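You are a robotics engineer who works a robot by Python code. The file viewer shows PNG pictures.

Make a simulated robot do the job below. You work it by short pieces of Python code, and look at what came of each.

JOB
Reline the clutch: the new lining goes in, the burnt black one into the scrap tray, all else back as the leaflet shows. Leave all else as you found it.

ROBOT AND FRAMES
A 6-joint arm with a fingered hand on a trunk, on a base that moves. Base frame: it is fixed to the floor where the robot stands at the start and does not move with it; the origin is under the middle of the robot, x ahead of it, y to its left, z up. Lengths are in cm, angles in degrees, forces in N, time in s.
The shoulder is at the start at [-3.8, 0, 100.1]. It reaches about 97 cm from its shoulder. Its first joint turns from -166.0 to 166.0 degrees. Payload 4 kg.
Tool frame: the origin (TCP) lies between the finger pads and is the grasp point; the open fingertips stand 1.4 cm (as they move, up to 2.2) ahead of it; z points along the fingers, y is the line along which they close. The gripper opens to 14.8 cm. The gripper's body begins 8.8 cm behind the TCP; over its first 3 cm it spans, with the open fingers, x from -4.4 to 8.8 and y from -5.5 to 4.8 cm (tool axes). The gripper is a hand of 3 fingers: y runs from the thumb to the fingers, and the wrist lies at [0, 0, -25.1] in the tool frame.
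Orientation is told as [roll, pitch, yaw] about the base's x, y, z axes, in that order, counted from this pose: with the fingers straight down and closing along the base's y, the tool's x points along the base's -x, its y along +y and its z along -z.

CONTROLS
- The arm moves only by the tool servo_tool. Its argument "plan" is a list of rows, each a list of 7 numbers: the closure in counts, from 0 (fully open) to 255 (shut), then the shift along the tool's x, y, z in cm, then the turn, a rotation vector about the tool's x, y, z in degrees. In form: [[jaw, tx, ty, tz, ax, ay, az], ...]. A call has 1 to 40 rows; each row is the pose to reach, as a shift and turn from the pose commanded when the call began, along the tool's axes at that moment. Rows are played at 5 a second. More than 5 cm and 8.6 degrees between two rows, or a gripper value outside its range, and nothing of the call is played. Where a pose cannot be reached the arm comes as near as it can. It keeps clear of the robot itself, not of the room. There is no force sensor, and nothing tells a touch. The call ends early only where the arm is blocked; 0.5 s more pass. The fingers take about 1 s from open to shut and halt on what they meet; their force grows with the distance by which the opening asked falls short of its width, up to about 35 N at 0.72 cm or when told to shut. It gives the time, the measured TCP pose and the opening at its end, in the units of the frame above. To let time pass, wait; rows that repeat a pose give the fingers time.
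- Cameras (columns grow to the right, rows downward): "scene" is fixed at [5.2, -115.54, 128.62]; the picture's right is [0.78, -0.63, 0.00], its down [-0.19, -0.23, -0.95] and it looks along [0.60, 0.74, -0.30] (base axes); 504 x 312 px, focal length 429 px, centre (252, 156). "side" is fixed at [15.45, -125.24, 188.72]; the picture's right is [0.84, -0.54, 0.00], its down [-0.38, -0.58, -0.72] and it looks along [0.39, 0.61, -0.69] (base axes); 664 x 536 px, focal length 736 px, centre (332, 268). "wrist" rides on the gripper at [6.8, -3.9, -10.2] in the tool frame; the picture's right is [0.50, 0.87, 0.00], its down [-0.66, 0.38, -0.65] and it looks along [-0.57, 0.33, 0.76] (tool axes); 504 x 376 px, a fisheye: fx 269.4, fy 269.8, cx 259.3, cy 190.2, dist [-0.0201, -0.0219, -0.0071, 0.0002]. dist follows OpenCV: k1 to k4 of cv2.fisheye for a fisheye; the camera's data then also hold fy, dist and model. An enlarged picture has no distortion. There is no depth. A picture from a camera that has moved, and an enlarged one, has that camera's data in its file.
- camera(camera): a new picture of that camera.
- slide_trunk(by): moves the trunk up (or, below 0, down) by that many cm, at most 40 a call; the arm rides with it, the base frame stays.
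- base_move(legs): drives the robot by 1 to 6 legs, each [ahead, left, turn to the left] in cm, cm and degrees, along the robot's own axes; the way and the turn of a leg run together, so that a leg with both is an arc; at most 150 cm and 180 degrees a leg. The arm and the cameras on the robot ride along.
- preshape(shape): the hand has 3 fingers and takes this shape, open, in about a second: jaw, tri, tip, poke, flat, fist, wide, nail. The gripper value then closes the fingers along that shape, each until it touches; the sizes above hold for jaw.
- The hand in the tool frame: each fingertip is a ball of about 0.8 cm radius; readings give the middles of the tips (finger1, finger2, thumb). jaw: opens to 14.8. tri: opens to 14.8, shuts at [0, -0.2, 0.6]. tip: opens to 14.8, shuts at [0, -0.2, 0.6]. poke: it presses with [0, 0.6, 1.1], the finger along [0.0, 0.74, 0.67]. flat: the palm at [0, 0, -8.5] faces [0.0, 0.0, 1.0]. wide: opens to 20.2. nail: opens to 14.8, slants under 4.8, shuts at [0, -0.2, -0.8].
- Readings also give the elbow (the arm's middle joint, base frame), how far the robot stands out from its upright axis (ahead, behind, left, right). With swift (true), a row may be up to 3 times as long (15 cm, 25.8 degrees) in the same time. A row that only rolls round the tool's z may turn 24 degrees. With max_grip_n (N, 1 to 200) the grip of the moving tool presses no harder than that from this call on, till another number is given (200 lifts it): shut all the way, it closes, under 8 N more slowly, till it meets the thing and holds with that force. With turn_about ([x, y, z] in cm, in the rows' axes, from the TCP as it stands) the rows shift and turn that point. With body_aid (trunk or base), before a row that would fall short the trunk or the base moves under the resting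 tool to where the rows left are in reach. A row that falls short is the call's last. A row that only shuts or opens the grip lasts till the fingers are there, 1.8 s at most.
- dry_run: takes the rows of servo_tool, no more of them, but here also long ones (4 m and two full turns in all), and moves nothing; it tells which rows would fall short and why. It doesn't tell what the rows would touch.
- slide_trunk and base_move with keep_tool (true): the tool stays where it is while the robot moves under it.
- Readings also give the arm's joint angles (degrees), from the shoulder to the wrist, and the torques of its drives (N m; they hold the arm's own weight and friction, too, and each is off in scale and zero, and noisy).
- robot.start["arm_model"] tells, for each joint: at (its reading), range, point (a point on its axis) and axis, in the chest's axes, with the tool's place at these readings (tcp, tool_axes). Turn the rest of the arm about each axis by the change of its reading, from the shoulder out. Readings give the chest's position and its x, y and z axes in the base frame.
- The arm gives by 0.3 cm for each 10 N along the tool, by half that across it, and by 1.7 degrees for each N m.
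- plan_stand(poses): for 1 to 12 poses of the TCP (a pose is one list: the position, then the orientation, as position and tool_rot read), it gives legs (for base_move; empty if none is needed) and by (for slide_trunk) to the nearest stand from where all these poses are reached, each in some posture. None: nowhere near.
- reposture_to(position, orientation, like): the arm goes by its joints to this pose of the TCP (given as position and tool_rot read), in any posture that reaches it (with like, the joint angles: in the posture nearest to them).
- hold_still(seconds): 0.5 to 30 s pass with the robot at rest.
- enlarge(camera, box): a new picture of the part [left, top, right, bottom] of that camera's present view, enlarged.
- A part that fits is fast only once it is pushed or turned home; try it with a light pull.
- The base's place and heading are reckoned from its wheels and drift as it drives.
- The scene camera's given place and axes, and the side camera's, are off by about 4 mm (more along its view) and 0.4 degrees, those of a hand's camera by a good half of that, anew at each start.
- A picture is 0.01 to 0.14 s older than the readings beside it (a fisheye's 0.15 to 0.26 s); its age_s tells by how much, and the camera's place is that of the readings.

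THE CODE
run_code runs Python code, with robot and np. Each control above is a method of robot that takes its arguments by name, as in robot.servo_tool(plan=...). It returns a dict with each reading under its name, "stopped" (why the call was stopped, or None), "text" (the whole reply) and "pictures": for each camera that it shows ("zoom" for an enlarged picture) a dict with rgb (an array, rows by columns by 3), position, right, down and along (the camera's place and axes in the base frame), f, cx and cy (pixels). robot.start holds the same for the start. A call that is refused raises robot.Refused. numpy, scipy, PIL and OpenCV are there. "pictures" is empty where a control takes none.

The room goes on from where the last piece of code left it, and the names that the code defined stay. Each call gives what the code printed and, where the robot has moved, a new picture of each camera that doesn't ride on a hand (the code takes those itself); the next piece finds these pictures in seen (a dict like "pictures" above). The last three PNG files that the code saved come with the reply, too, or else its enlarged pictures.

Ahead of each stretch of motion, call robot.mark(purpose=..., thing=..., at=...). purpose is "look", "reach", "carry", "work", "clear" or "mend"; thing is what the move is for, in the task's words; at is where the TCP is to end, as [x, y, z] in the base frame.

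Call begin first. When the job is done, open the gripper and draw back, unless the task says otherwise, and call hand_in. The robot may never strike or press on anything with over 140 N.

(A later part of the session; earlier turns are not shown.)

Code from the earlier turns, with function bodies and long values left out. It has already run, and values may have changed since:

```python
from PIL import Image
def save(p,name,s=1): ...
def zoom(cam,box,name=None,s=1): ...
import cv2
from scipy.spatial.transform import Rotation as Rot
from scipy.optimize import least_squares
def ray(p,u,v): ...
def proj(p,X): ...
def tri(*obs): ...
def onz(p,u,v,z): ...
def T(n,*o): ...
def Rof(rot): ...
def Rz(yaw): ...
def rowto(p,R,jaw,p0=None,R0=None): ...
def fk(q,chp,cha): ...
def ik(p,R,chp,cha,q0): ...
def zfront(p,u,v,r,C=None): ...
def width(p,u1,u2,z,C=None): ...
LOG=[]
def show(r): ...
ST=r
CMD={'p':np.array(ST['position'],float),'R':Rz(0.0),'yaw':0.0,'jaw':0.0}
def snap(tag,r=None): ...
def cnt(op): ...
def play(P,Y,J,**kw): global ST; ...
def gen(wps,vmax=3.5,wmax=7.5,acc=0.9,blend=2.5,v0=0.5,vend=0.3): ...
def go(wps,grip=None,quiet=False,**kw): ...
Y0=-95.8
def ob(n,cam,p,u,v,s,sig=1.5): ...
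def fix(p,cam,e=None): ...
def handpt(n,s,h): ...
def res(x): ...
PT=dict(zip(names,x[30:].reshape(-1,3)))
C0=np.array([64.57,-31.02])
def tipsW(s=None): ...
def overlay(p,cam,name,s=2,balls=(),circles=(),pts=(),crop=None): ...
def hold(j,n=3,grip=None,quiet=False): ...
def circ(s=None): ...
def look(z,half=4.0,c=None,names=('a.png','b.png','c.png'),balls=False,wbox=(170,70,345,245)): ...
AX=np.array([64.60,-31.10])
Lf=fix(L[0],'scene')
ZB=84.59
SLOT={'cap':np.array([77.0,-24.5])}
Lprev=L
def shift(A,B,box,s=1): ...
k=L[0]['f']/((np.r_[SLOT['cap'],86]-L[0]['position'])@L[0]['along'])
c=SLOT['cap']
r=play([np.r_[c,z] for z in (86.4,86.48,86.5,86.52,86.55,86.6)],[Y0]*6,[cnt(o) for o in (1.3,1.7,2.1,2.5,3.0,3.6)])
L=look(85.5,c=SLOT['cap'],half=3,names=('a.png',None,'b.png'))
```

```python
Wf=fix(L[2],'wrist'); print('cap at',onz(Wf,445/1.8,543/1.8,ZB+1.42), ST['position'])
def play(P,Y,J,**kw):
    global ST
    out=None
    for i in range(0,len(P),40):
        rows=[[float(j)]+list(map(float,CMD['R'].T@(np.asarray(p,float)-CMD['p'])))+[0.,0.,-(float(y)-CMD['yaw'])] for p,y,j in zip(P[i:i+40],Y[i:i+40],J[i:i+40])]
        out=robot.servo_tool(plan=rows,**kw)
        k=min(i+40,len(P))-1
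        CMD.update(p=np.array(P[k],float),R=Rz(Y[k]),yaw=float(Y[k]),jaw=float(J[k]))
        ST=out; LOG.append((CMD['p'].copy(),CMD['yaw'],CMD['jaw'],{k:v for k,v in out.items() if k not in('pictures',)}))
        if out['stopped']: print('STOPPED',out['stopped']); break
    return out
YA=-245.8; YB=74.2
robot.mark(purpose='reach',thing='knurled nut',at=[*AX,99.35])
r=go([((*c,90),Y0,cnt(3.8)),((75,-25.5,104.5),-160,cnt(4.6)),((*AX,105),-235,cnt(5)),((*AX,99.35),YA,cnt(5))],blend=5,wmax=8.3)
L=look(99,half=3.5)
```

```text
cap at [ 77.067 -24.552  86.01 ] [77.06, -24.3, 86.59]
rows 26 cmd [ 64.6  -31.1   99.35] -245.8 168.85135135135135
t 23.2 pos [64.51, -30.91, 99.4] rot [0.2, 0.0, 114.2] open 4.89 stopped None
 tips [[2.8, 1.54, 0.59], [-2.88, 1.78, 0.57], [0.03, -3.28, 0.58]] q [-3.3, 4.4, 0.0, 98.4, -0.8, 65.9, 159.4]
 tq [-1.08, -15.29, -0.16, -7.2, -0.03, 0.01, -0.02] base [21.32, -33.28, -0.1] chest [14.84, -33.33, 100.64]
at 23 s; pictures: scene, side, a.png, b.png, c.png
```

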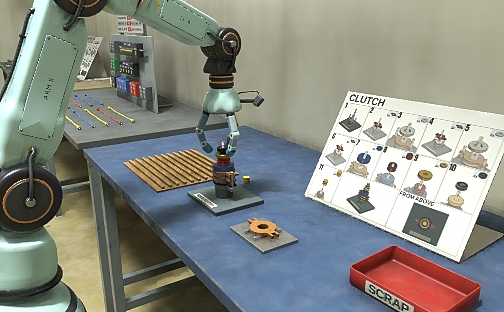

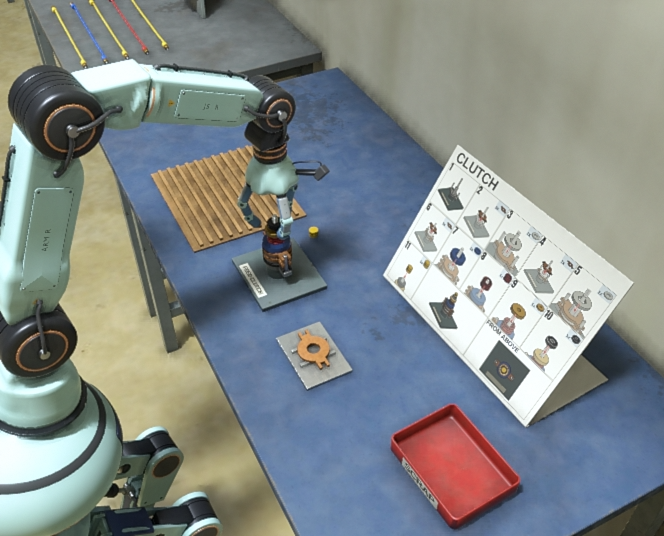

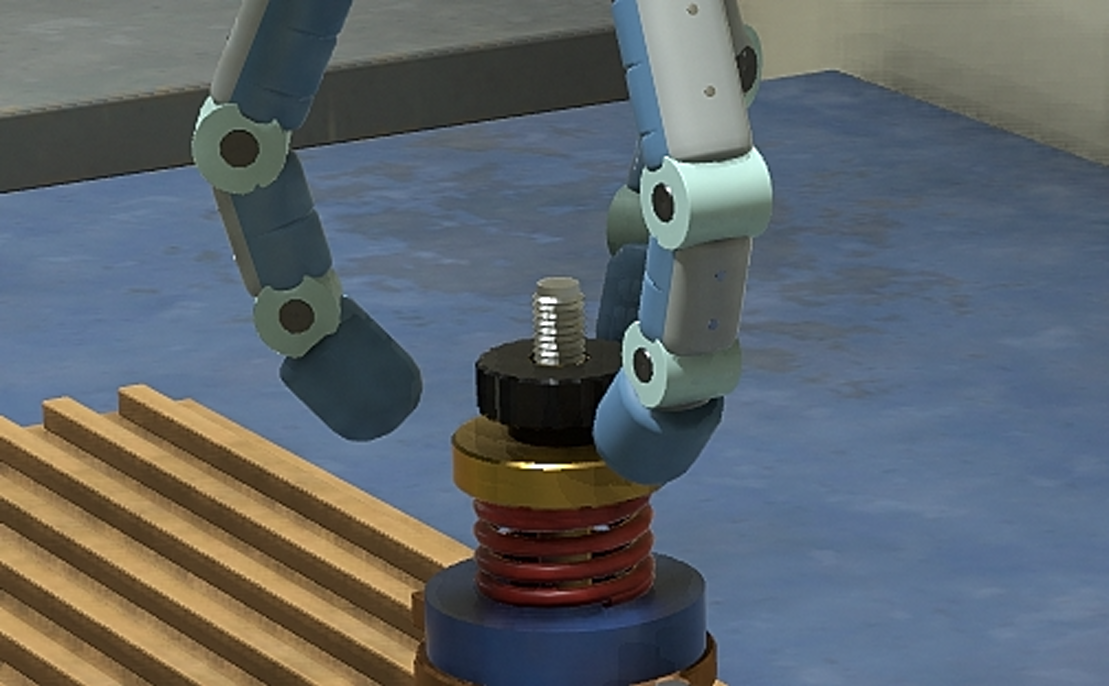

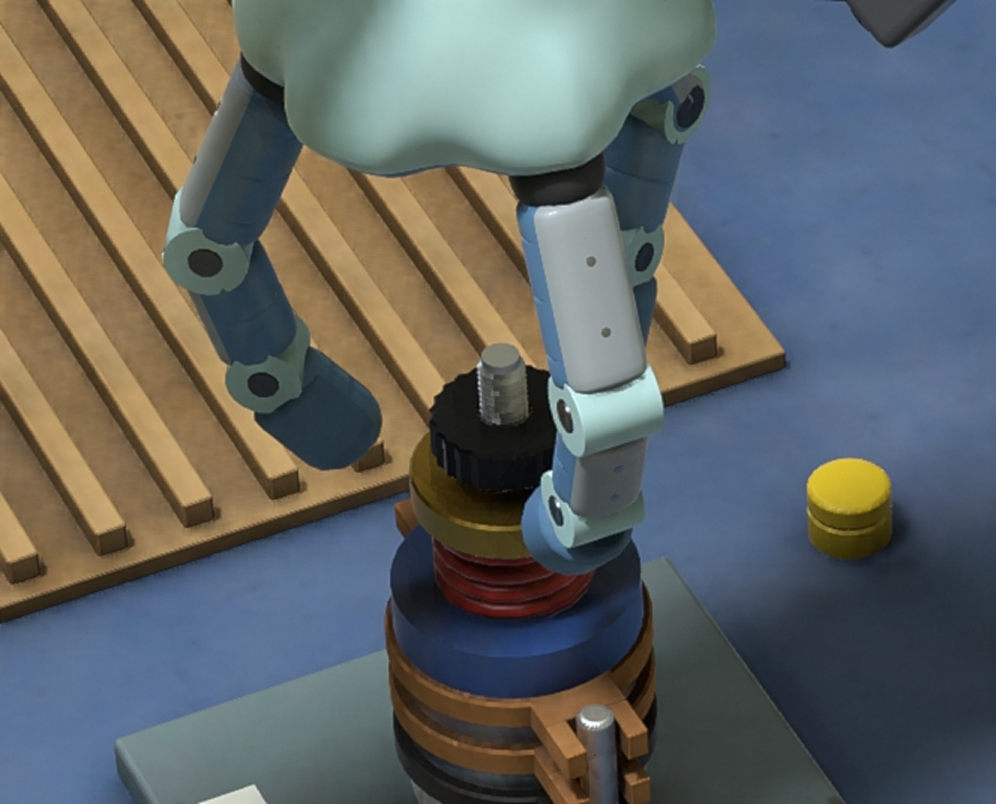

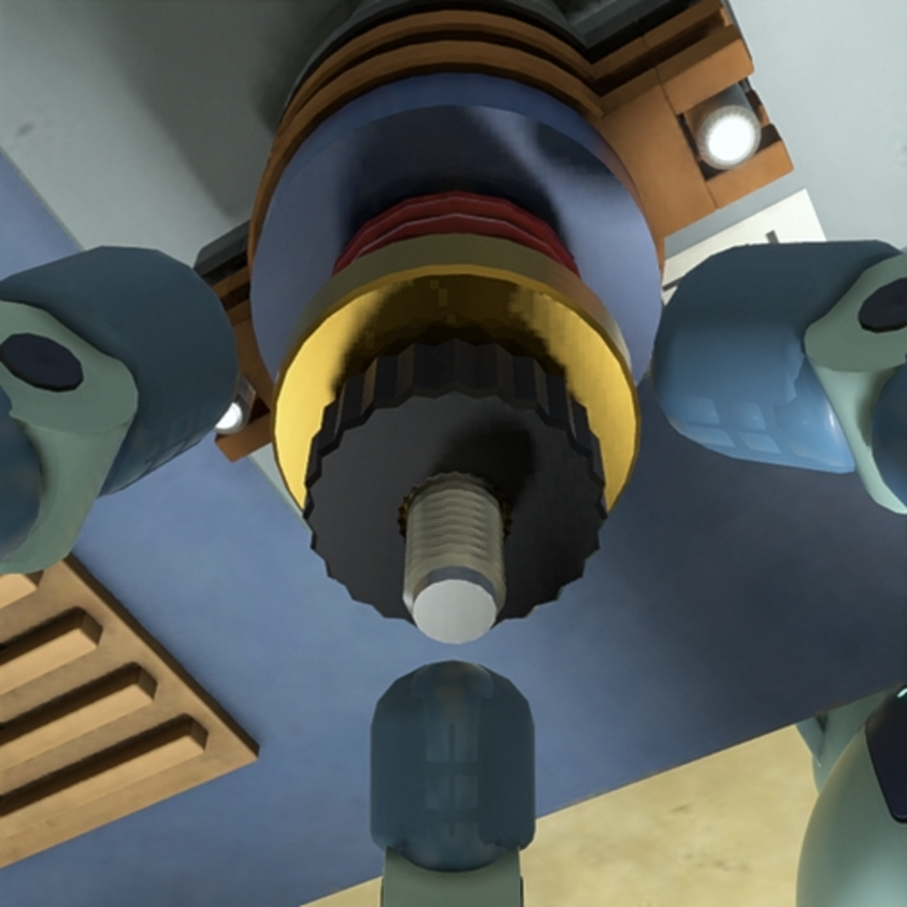

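```python
Wf=fix(L[2],'wrist'); 
print('shaft top',onz(Wf,454/1.8,611/1.8,100.35),'pin',onz(Wf,729/1.8,137/1.8,93.46),'nut top',onz(Wf,456/1.8,509/1.8,98.88))
print(tri((Wf,454/1.8,611/1.8),(fix(L[0],'scene'),558/2.2,285/2.2),(fix(L[1],'side'),500/1.5,356/1.5)))
print('mean meas-cmd',np.mean([np.array(l[3]['position'])-l[0] for l in LOG if l[0][2]>90],0))
def nutshot(name='a.png'):
    p=zoom('scene',[203,134,245,160]); save(p,name,2); return p
N0=nutshot('a.png')
robot.mark(purpose='work',thing='knurled nut',at=[*AX,99.4])
r=hold(255,1,grip=20)
def roll(y1,jaw,step=22,ramp=(6,13)):
    y0=CMD['yaw']; sg=np.sign(y1-y0); D=abs(y1-y0)
    rp=[s for s in ramp if s<step]
    if D<2*sum(rp)+step: rp=[]
    mid=D-2*sum(rp); n=int(np.ceil(mid/step)); st=rp+[mid/n]*n+rp[::-1]
    Y=y0+sg*np.cumsum(st)
    return play([CMD['p']]*len(Y),Y,[jaw]*len(Y))
r=roll(YA+90,255,step=12); show(r); print(circ())
L=look(99,half=3.5,names=(None,None,'c.png')); N1=nutshot('b.png')
```

```text
shaft top [ 64.737 -31.088 100.35 ] pin [ 64.378 -35.101  93.46 ] nut top [ 64.848 -31.187  98.88 ]
(array([ 64.627, -30.991, 100.319]), [0.09, 0.05, 0.06])
mean meas-cmd [-0.07   0.084  0.02 ]
t 25.1 pos [64.51, -30.96, 99.38] rot [0.0, 0.1, 114.3] open 2.64 stopped None
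 tips [[1.96, 1.14, 0.56], [-1.74, 1.03, 0.62], [-0.06, -1.97, 0.43]] q [-3.3, 4.4, 0.0, 98.5, -0.8, 65.9, 159.3]
 tq [-1.76, -15.98, 0.06, -8.54, 0.27, -0.07, 0.04] base [21.32, -33.28, -0.1] chest [14.84, -33.34, 100.64]
 circ (array([0.14, 0.11]), np.float64(2.58), array([ 64.47, -31.13,  98.84]))
t 27.3 pos [64.0, -31.25, 99.27] rot [0.2, -0.2, -155.5] open 2.64 stopped None
 tips [[2.4, 0.73, 0.6], [-1.15, 0.94, 0.44], [0.01, -1.8, 0.38]] q [-3.2, 4.0, 0.0, 99.2, -1.0, 65.7, 69.1]
 tq [-3.23, -14.89, -0.03, -13.08, 1.19, -3.63, -0.02] base [21.32, -33.28, -0.1] chest [14.63, -33.45, 100.69]
(array([0.58, 0.06]), np.float64(2.28), array([ 64.55, -31.06,  98.79]))
at 27 s; pictures: scene, side, a.png, c.png, b.png
```

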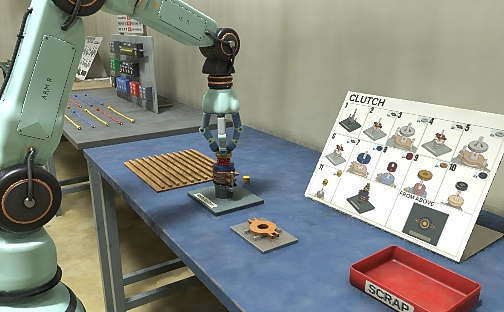

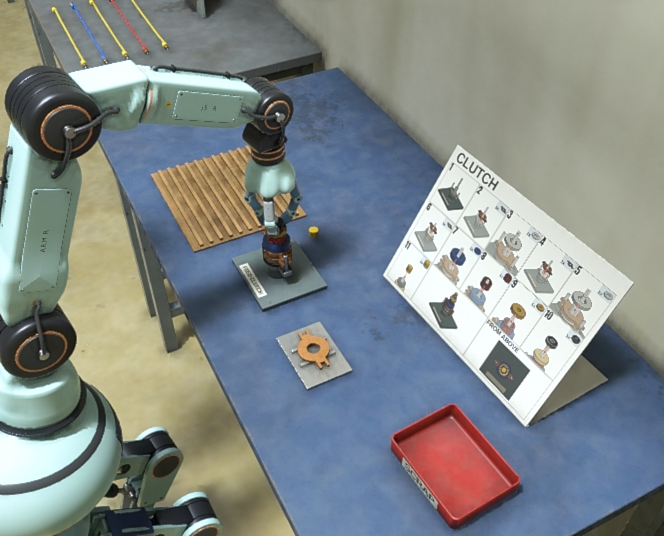

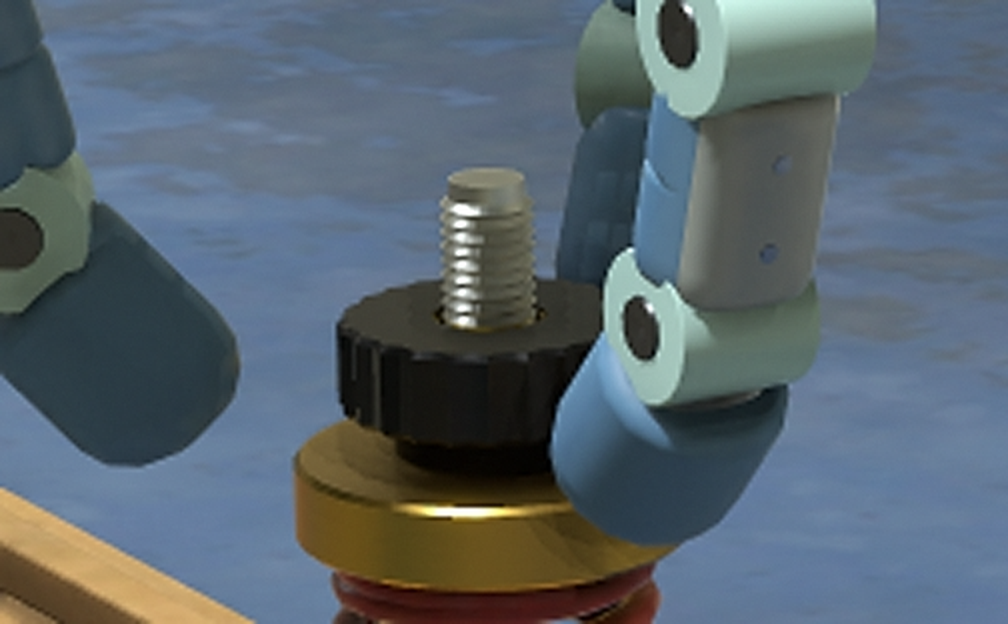

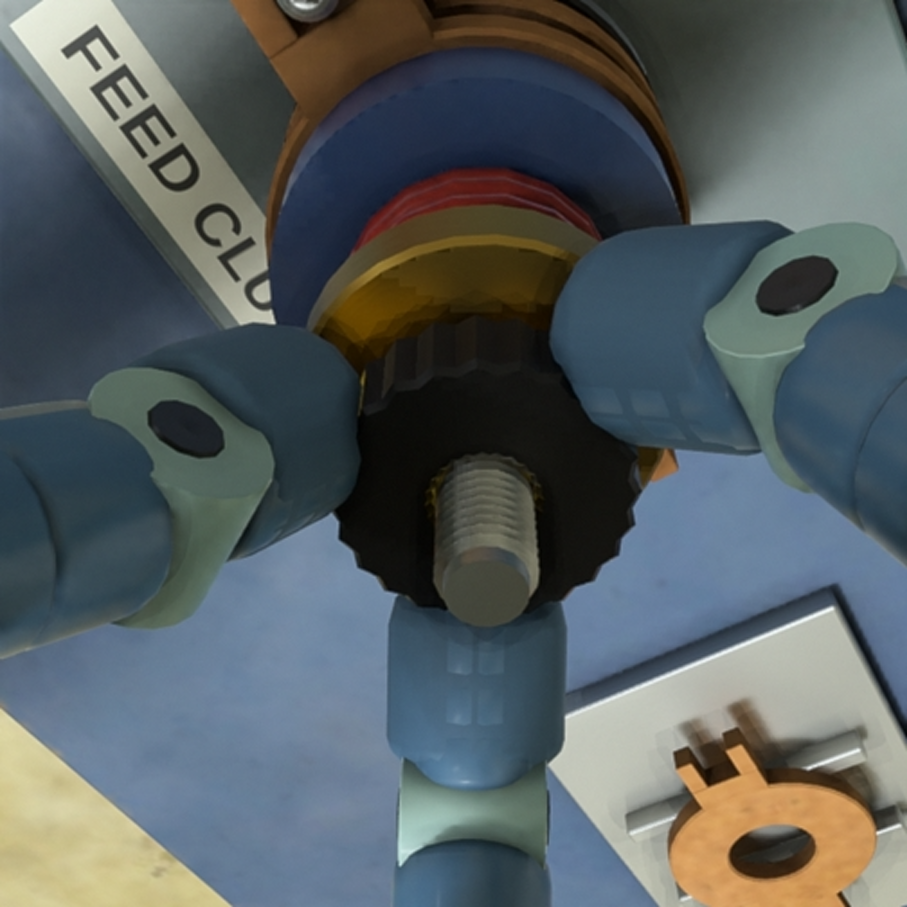

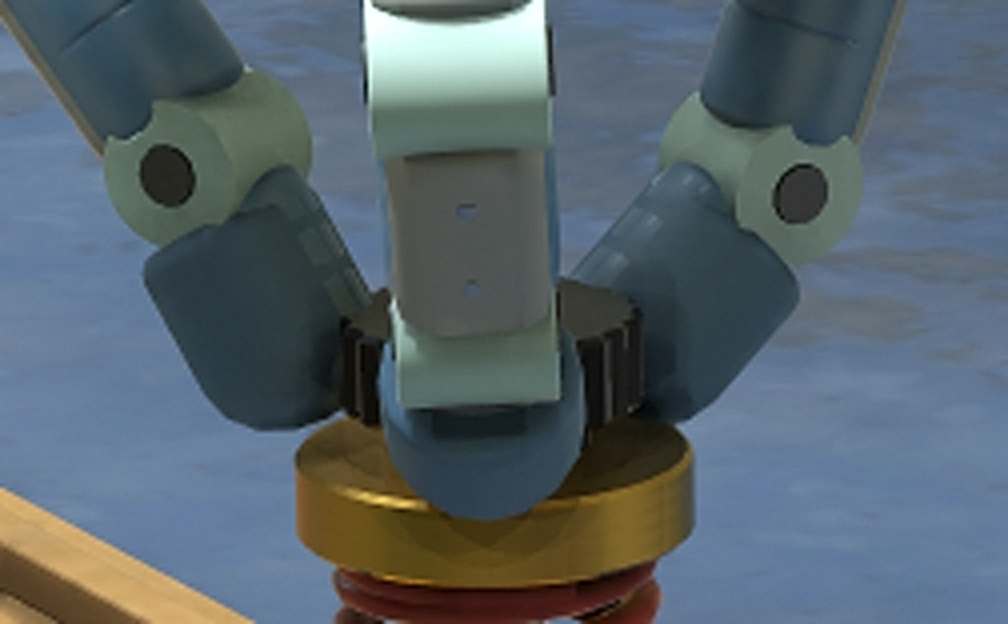

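```python
robot.mark(purpose='mend',thing='knurled nut',at=[*AX,99.4])
AX=np.array([64.63,-31.14])
r=play([np.r_[AX,99.38]]*3,[CMD['yaw']]*3,[cnt(3.9)]*3,max_grip_n=200); show(r); print(circ())
L=look(99,half=3.5,names=(None,None,'a.png')); N2=nutshot('b.png')
print(shift(N0,N2,(400,500,560,600),2))
r=hold(cnt(2.85),2)
L=look(99,half=3.5,names=(None,None,'c.png'))
```

```text
t 28.7 pos [64.58, -30.91, 99.41] rot [0.0, 0.0, -155.5] open 3.88 stopped None
 tips [[2.42, 1.38, 0.63], [-2.31, 1.43, 0.53], [0.02, -2.77, 0.65]] q [-3.4, 4.4, 0.0, 98.5, -0.9, 65.9, 69.3]
 tq [-0.85, -15.01, 0.04, -6.68, 0.04, 0.1, 0.09] base [21.33, -33.28, -0.1] chest [14.78, -33.44, 100.78]
(array([ 0.04, -0.01]), np.float64(3.91), array([ 64.61, -30.88,  98.81]))
(array([  15.337, -229.133], dtype=float32), 0.49)
t 29.7 pos [64.57, -30.92, 99.41] rot [0.0, -0.1, -155.5] open 2.96 stopped None
 tips [[2.11, 1.19, 0.62], [-2.05, 1.19, 0.55], [0.07, -2.24, 0.54]] q [-3.4, 4.4, 0.0, 98.5, -0.9, 65.9, 69.4]
 tq [-0.63, -15.09, -0.59, -7.38, 0.08, 0.11, 0.02] base [21.32, -33.28, -0.1] chest [14.78, -33.44, 100.78]
 circ (array([0.03, 0.11]), np.float64(3.09), array([ 64.64, -31.  ,  98.84]))
at 30 s; pictures: scene, side, a.png, b.png, c.png
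```

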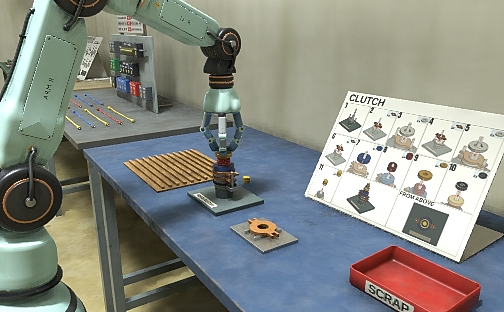

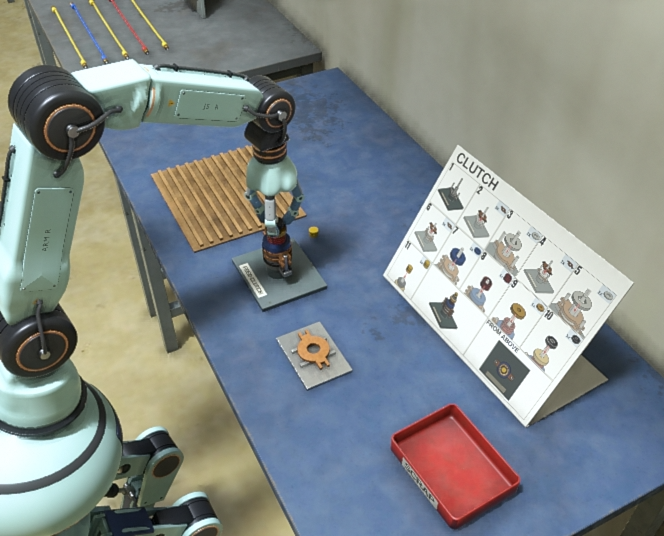

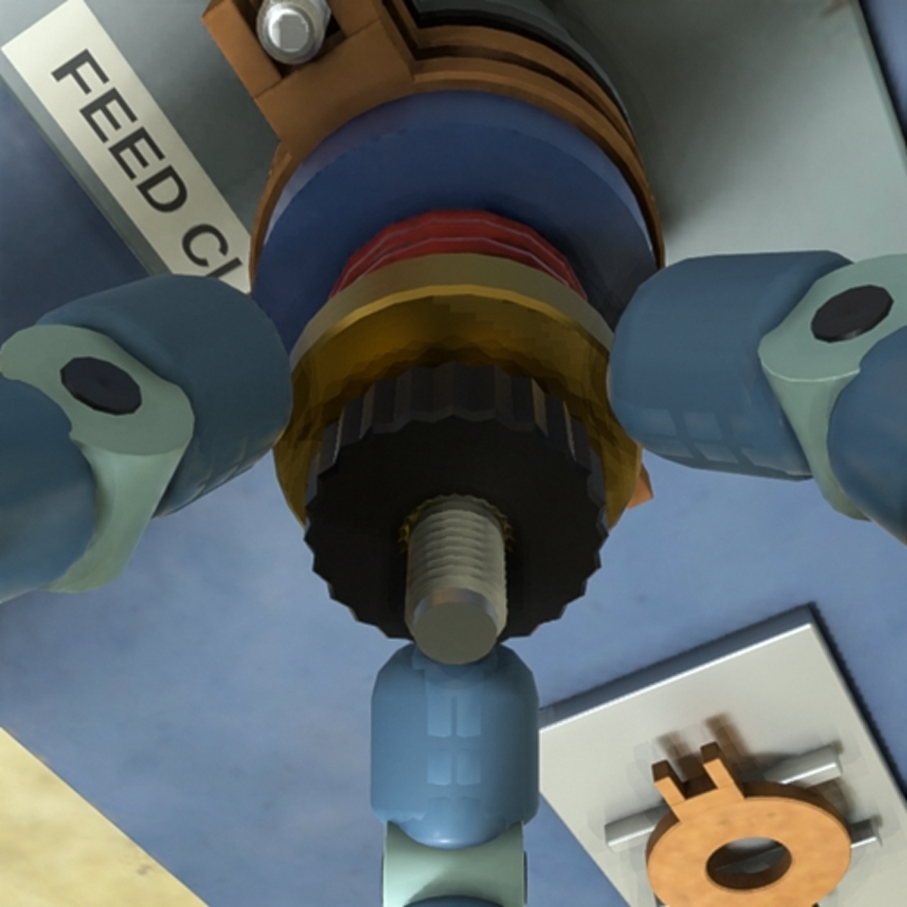

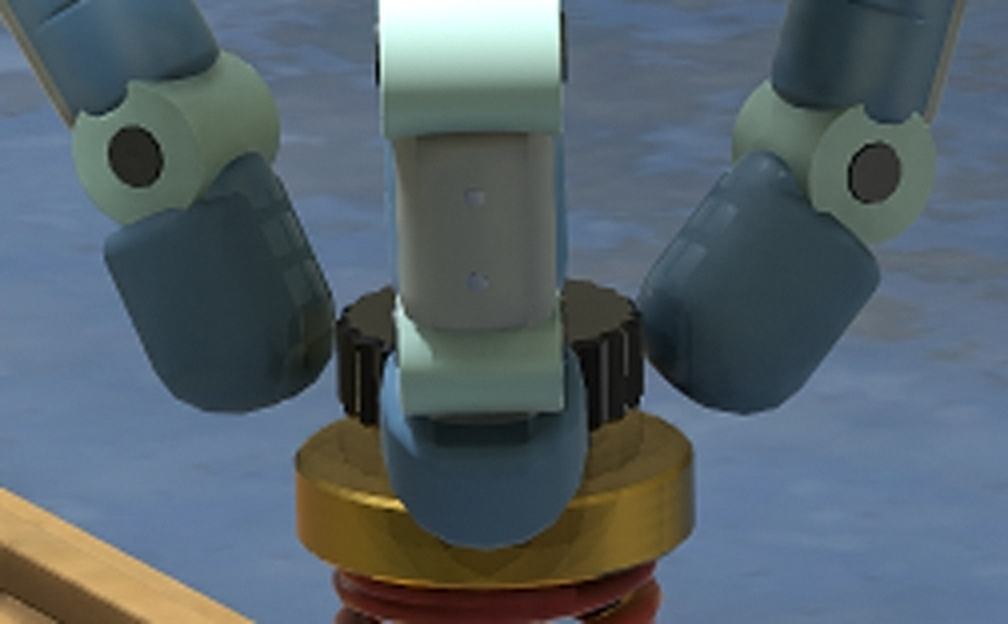

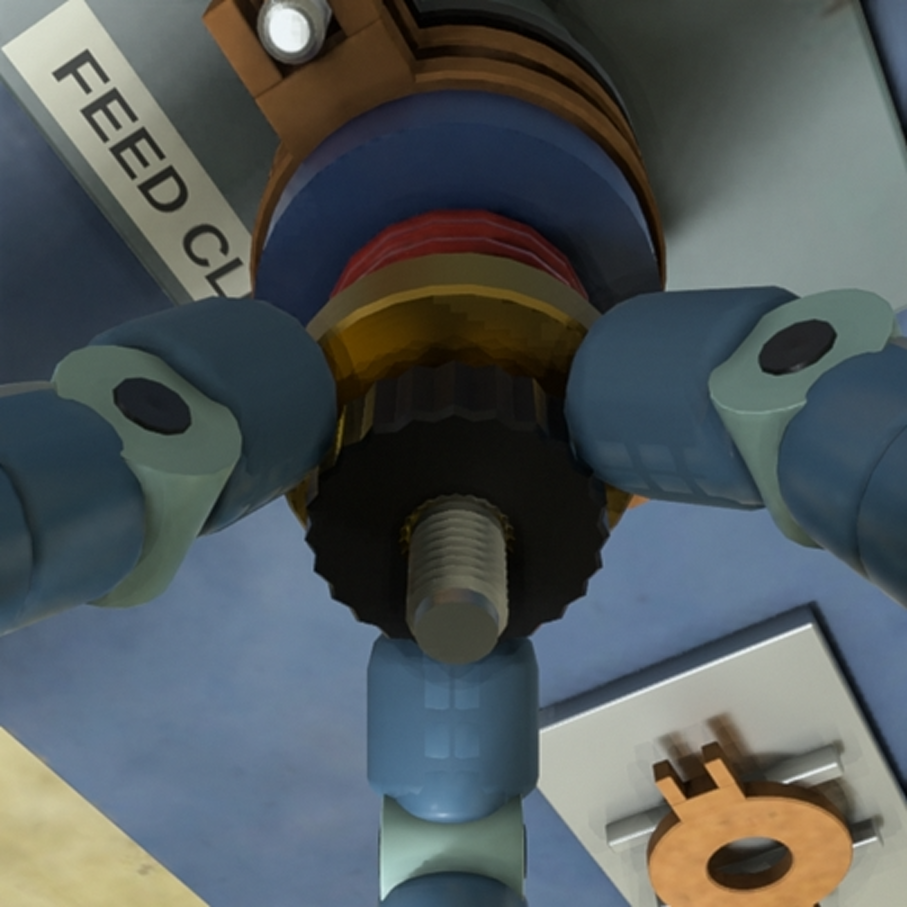

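```python
PT['pinN']=np.array([64.976,-27.035,93.461]); PT['shaft']=np.array([64.57,-31.03,100.33])
def pnp(p,obs,s=1.8,st=None):
    st=ST if st is None else st
    q=fix(p,'wrist'); t0=np.array(st['position'])
    def cam(x):
        Rr=Rot.from_rotvec(np.radians(x[3:])).as_matrix(); c=dict(q)
        c['position']=t0+x[:3]+Rr@(q['position']-t0)
        for k in('right','down','along'): c[k]=Rr@q[k]
        return c
    def f(x):
        c=cam(x); return np.r_[np.concatenate([(proj(c,PT[n] if isinstance(n,str) else n)[0]*s-[u,v])/2 for n,u,v in obs]),x[3:]/0.15,x[:3]/0.5]
    so=least_squares(f,np.zeros(6))
    print('true tcp',t0+so.x[:3],'d read',so.x[:3],'d cmd',t0+so.x[:3]-CMD['p'],'rot',so.x[3:],'res',(so.fun[:-6]*2).round(1))
    return cam(so.x)
_=pnp(L[2],[('shaft',455,633),('pinN',290,33),('new c',749,861),('card BL',812,624)])
Wf=fix(L[2],'wrist'); print(onz(Wf,455/1.8,633/1.8,100.33), onz(Wf,290/1.8,33/1.8,93.46))
print(proj(Wf,np.array(ST['position'])+[0,0,100.33-ST['position'][2]])*1.8)
```

```text
true tcp [ 64.547 -30.95   99.421] d read [-0.023 -0.03   0.011] d cmd [-0.083  0.19   0.041] rot [-0.184  0.14  -0.027] res [ 0.7 -1.2 -0.7  0.6  0.1  2.8 -0.4 -0.4]
[ 64.583 -31.004 100.33 ] [ 65.022 -26.987  93.46 ]
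[[448.816 628.205]]
at 30 s; pictures: none, as the robot has not moved
```

```python
robot.mark(purpose='work',thing='knurled nut',at=[*AX,99.4])
r=roll(YB,cnt(2.85),step=18); show(r); print(circ())
L=look(99,half=3.5,names=(None,'a.png','c.png')); N3=nutshot('b.png')
```

```text
t 33.1 pos [64.67, -31.03, 99.46] rot [0.2, 0.0, 74.6] open 2.84 stopped None
 tips [[2.07, 1.07, 0.56], [-1.94, 1.09, 0.55], [0.07, -2.24, 0.54]] q [-3.1, 4.5, 0.0, 98.1, -0.6, 66.2, -161.2]
 tq [-0.39, -14.85, -0.42, -7.21, -0.04, 0.2, 0.01] base [21.33, -33.28, -0.1] chest [14.79, -33.44, 100.78]
(array([0.06, 0.03]), np.float64(2.93), array([ 64.63, -31.08,  98.91]))
at 33 s; pictures: scene, side, a.png, c.png, b.png
```

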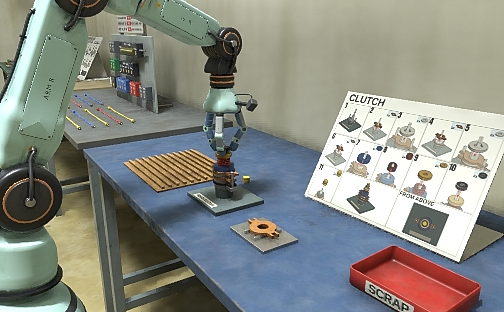

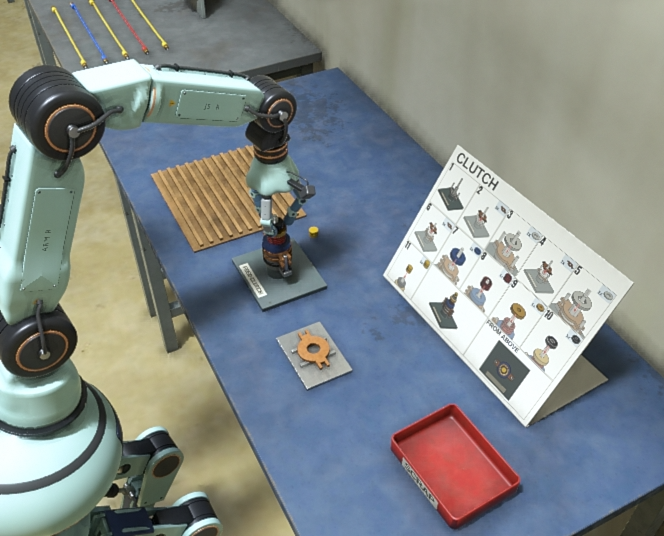

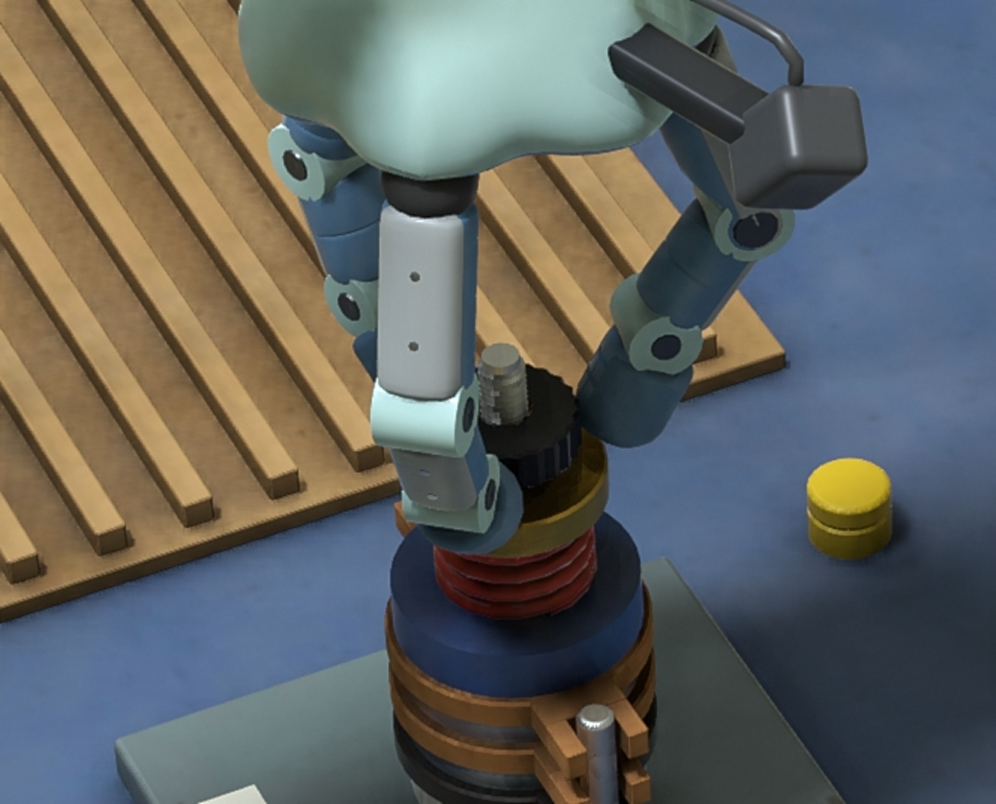

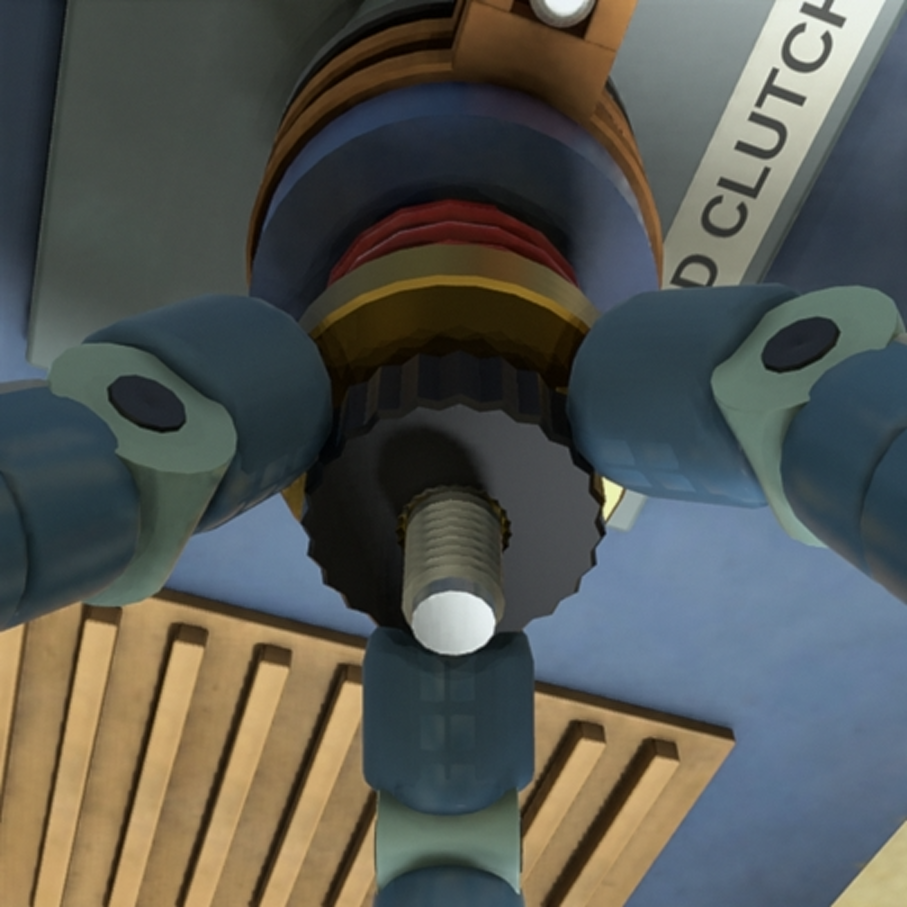

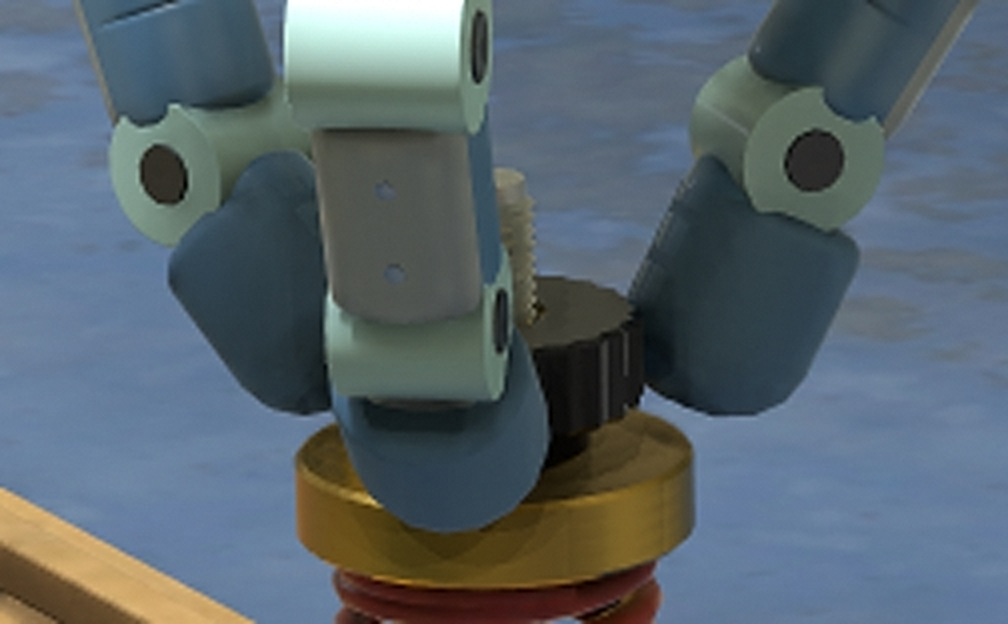

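```python
def crop(p,box,s=4): 
    a=np.asarray(p['rgb']).astype(np.float32)[box[1]:box[3],box[0]:box[2]]
    a=255*(a/255)**0.6
    return cv2.resize(a.astype(np.uint8),None,fx=s,fy=s,interpolation=cv2.INTER_CUBIC)
ims=[crop(p,(140,120,355,305),2.2) for p in (N0,N1,N2,N3)]
Image.fromarray(np.vstack([np.hstack(ims[:2]),np.hstack(ims[2:])])).save('a.png')
for p in (N0,N1,N2,N3):
    g=np.asarray(p['rgb']).astype(float)
    print((g[130:150,283:290,2].mean(1)).round(0))
print(N0['f']/((np.r_[C0,99]-N0['position'])@N0['along']))
save(zoom('wrist',[215,130,300,215]),'b.png',2)
```

```text
[70. 69. 68. 67. 65. 63. 63. 61. 57. 55. 53. 53. 51. 50. 47. 47. 48. 48. 48. 49.]
[127. 126. 123. 119. 118. 116. 117. 116. 115.  95.  66.  47.  48.  50.  50.  51.  51.  51.  52.  52.]
[122. 122. 123. 124. 124. 124. 125. 126. 125. 103.  71.  50.  52.  53.  52.  52.  53.  54.  53.  53.]
[127. 127. 127. 127. 128. 128. 129. 128. 126. 103.  70.  49.  53.  54.  53.  53.  53.  52.  53.  53.]
47.97169314744608
at 33 s; pictures: a.png, b.png
```

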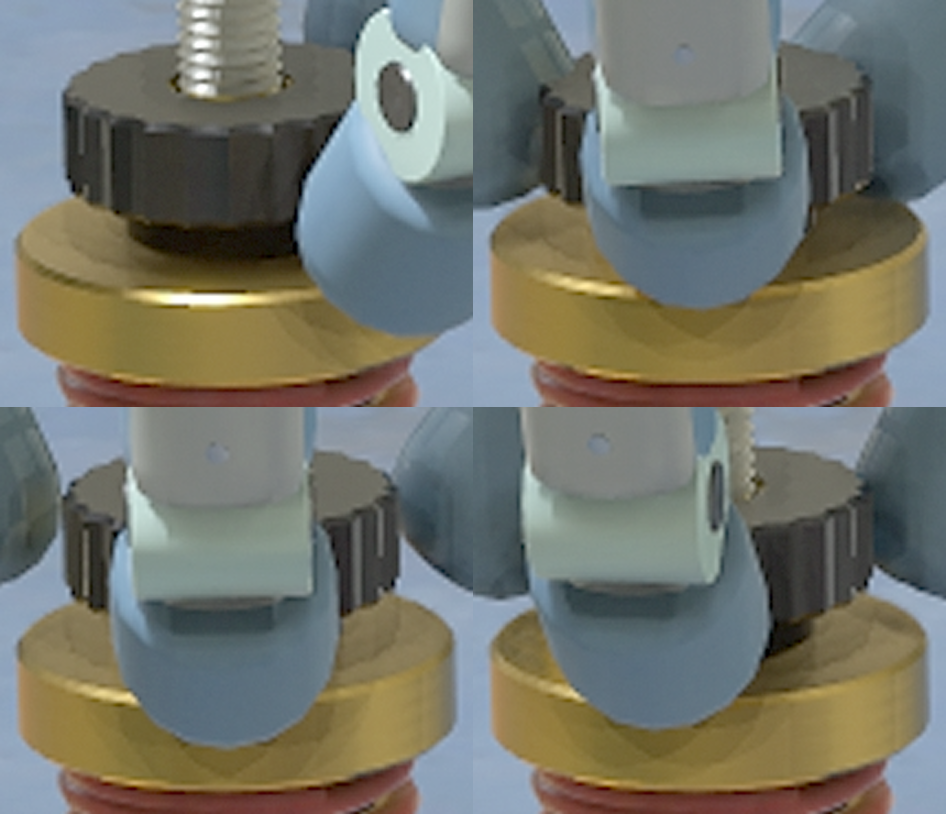

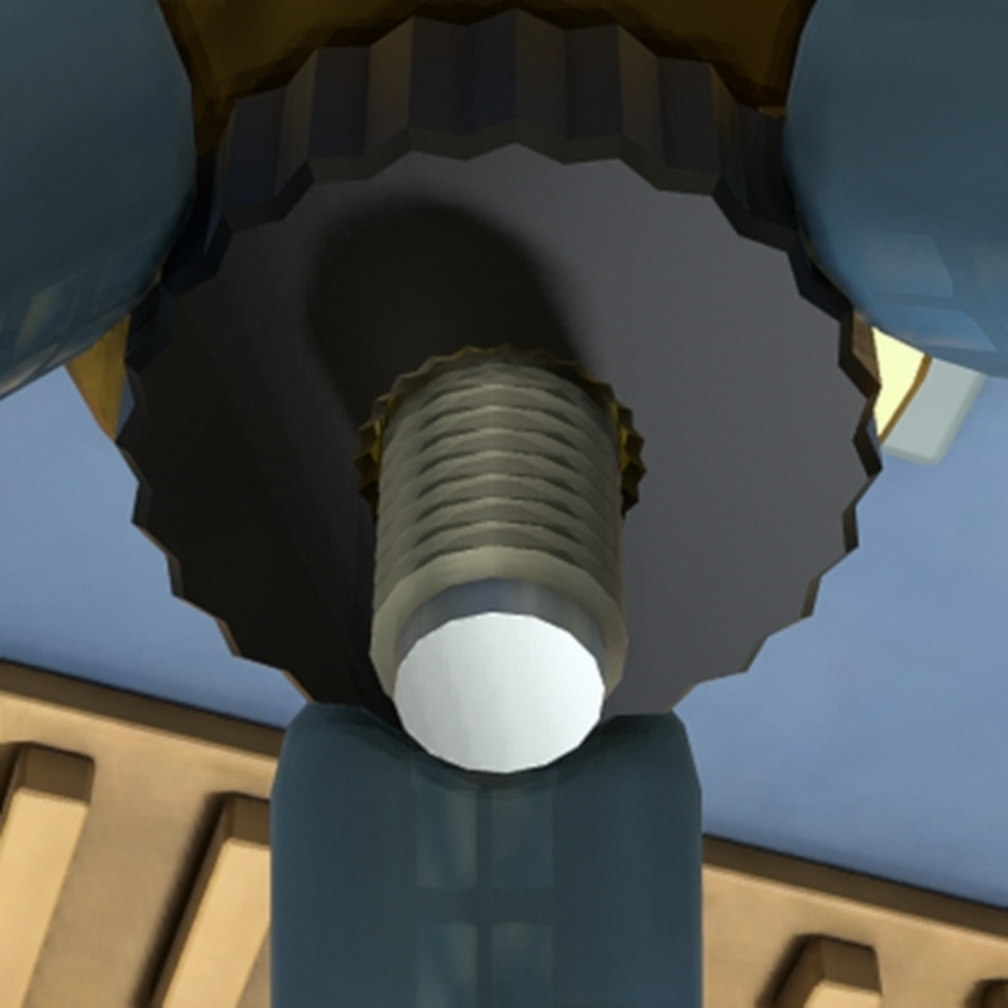

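```python
YA,YB=-252.0,79.0
def rollrows(y0,y1,step=23.5,ramp=(8,16)):
    sg=np.sign(y1-y0); D=abs(y1-y0); rp=list(ramp)
    if D<2*sum(rp)+step: rp=[]; step=12
    mid=D-2*sum(rp); n=int(np.ceil(mid/step)); st=rp+[mid/n]*n+rp[::-1]
    return list(y0+sg*np.cumsum(st))
def stroke(ya,yb,z,g,op=3.8,dz=0.0):
    p0=CMD['p'].copy(); p1=np.r_[AX,z]; y0=CMD['yaw']
    P=[p0,p1]; Y=[y0,y0]; J=[cnt(op)]*2
    b=rollrows(y0,ya); P+=[p1]*len(b); Y+=b; J+=[cnt(op)]*len(b)
    P+=[p1]*2; Y+=[ya]*2; J+=[cnt(g)]*2
    f=rollrows(ya,yb); P+=[p1]*len(f); Y+=f; J+=[cnt(g)]*len(f)
    return play(P,Y,J)
r=stroke(YA,YB,99.42,2.5); show(r); print(circ())
N4=nutshot('b.png'); L=look(99,half=3.5,names=(None,None,'c.png'))
```

```text
t 41.9 pos [64.65, -31.08, 99.42] rot [0.0, 0.0, 79.3] open 2.91 stopped None
 tips [[1.69, 1.01, 0.5], [-1.73, 1.0, 0.57], [0.05, -2.0, 0.5]] q [-3.1, 4.3, 0.0, 98.4, -0.6, 65.9, -165.9]
 tq [-1.37, -15.71, -0.01, -6.8, 0.59, 0.37, -0.01] base [21.33, -33.28, -0.1] chest [14.8, -33.46, 100.78]
(array([-0.02, -0.01]), np.float64(2.38), array([ 64.66, -31.07,  98.9 ]))
at 42 s; pictures: scene, side, b.png, c.png
```

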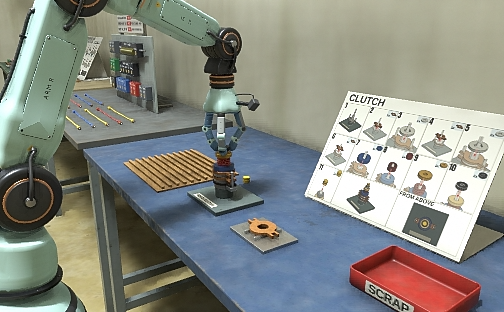

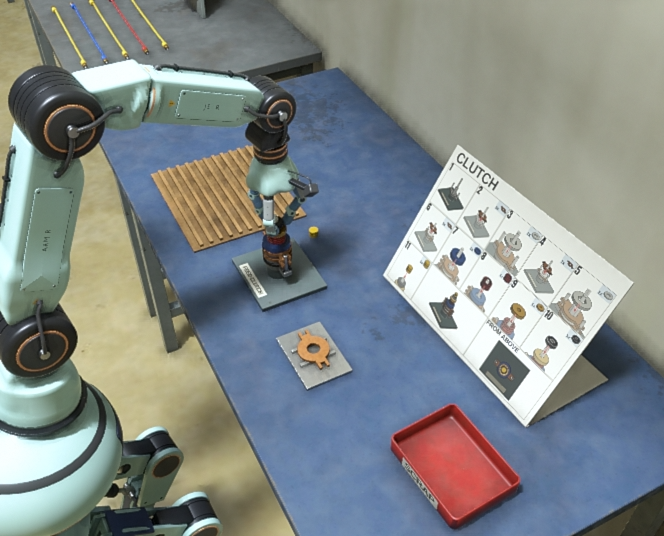

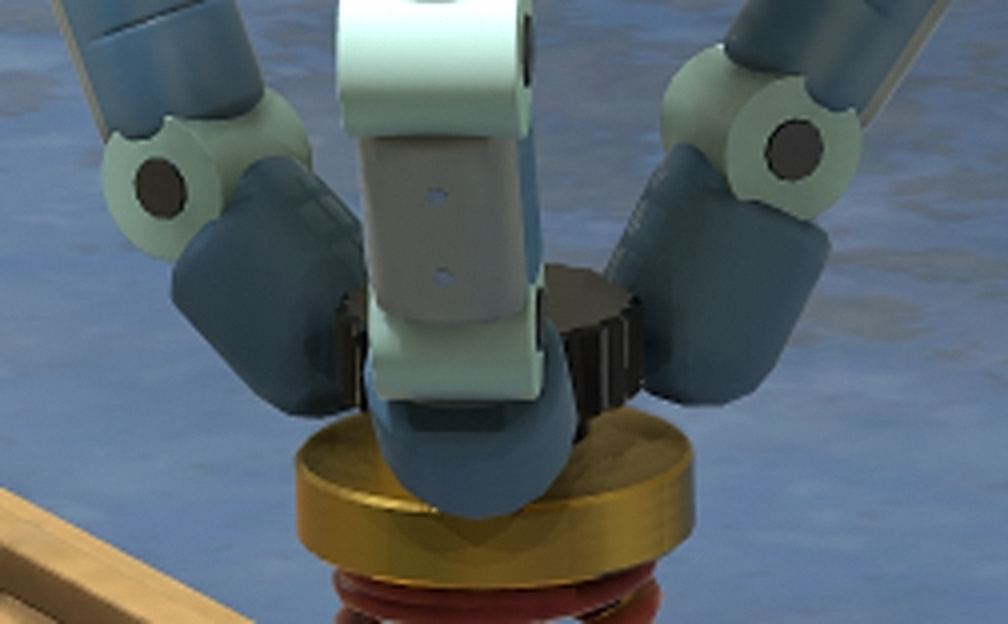

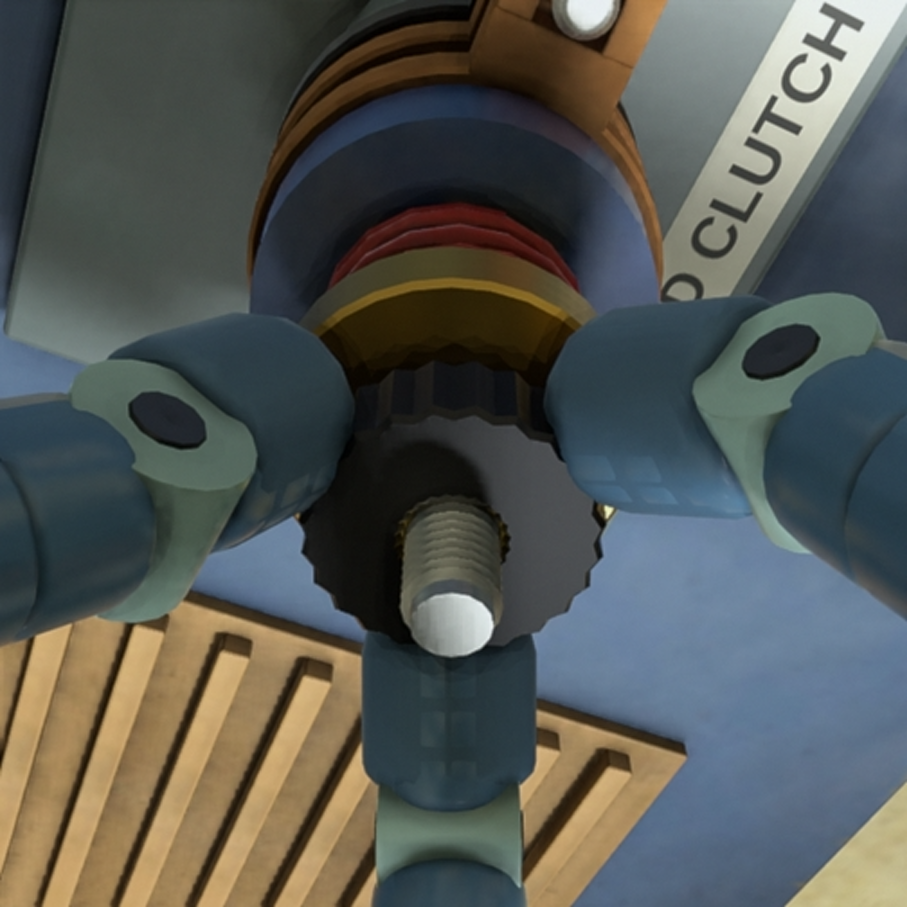

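```python
DZ=0.15*331/360
nz=0.038+DZ   # rise so far
def nutrise(p):
    # top back edge of the nut against the blue bench, right of the shaft
    g=np.asarray(p['rgb']).astype(float); b=g[:,283:290,2].mean(1)
    v=next(i for i in range(5,160) if b[i]<88); v=v-1+(b[v-1]-88)/(b[v-1]-b[v])
    return (139.9+1.0-v)/47.97/0.97
for i in range(7):
    r=stroke(YA,YB,99.38+nz,2.52); nz+=DZ
    N=nutshot('b.png')
    print(i,round(nz,2),round(nutrise(N),2),r['position'],r['opening'],r['joint torques'][4:],circ()[:2],r['stopped'])
    if r['stopped'] or max(abs(np.array(r['joint torques'][4:6])))>2.5: break
L=look(100,half=3.5,names=(None,None,'c.png'))
```

```text
0 0.31 0.3 [64.5, -31.09, 99.59] 2.81 [-0.1, -0.31, 0.02] (array([ 0.04, -0.02]), np.float64(2.36)) None
1 0.45 0.43 [64.64, -31.07, 99.77] 2.82 [-0.53, 0.45, 0.08] (array([ 0.04, -0.02]), np.float64(2.36)) None
2 0.59 0.57 [64.68, -31.17, 99.78] 3.08 [0.61, 0.44, 0.05] (array([-0.05,  0.06]), np.float64(2.32)) None
3 0.73 0.68 [64.66, -30.93, 100.01] 3.01 [0.02, -0.35, 0.07] (array([ 0.08, -0.08]), np.float64(2.39)) None
4 0.87 0.61 [64.49, -30.98, 100.14] 2.71 [0.0, 0.06, 0.1] (array([ 0.11, -0.01]), np.float64(2.38)) None
5 1.0 0.78 [64.73, -31.29, 100.25] 3.1 [0.76, -0.3, 0.13] (array([-0.01,  0.08]), np.float64(2.43)) None
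6 1.14 1.43 [64.67, -30.87, 100.7] 2.84 [-0.91, 0.95, 0.08] (array([ 0.19, -0.02]), np.float64(1.94)) None
at 108 s; pictures: scene, side, b.png, c.png
```

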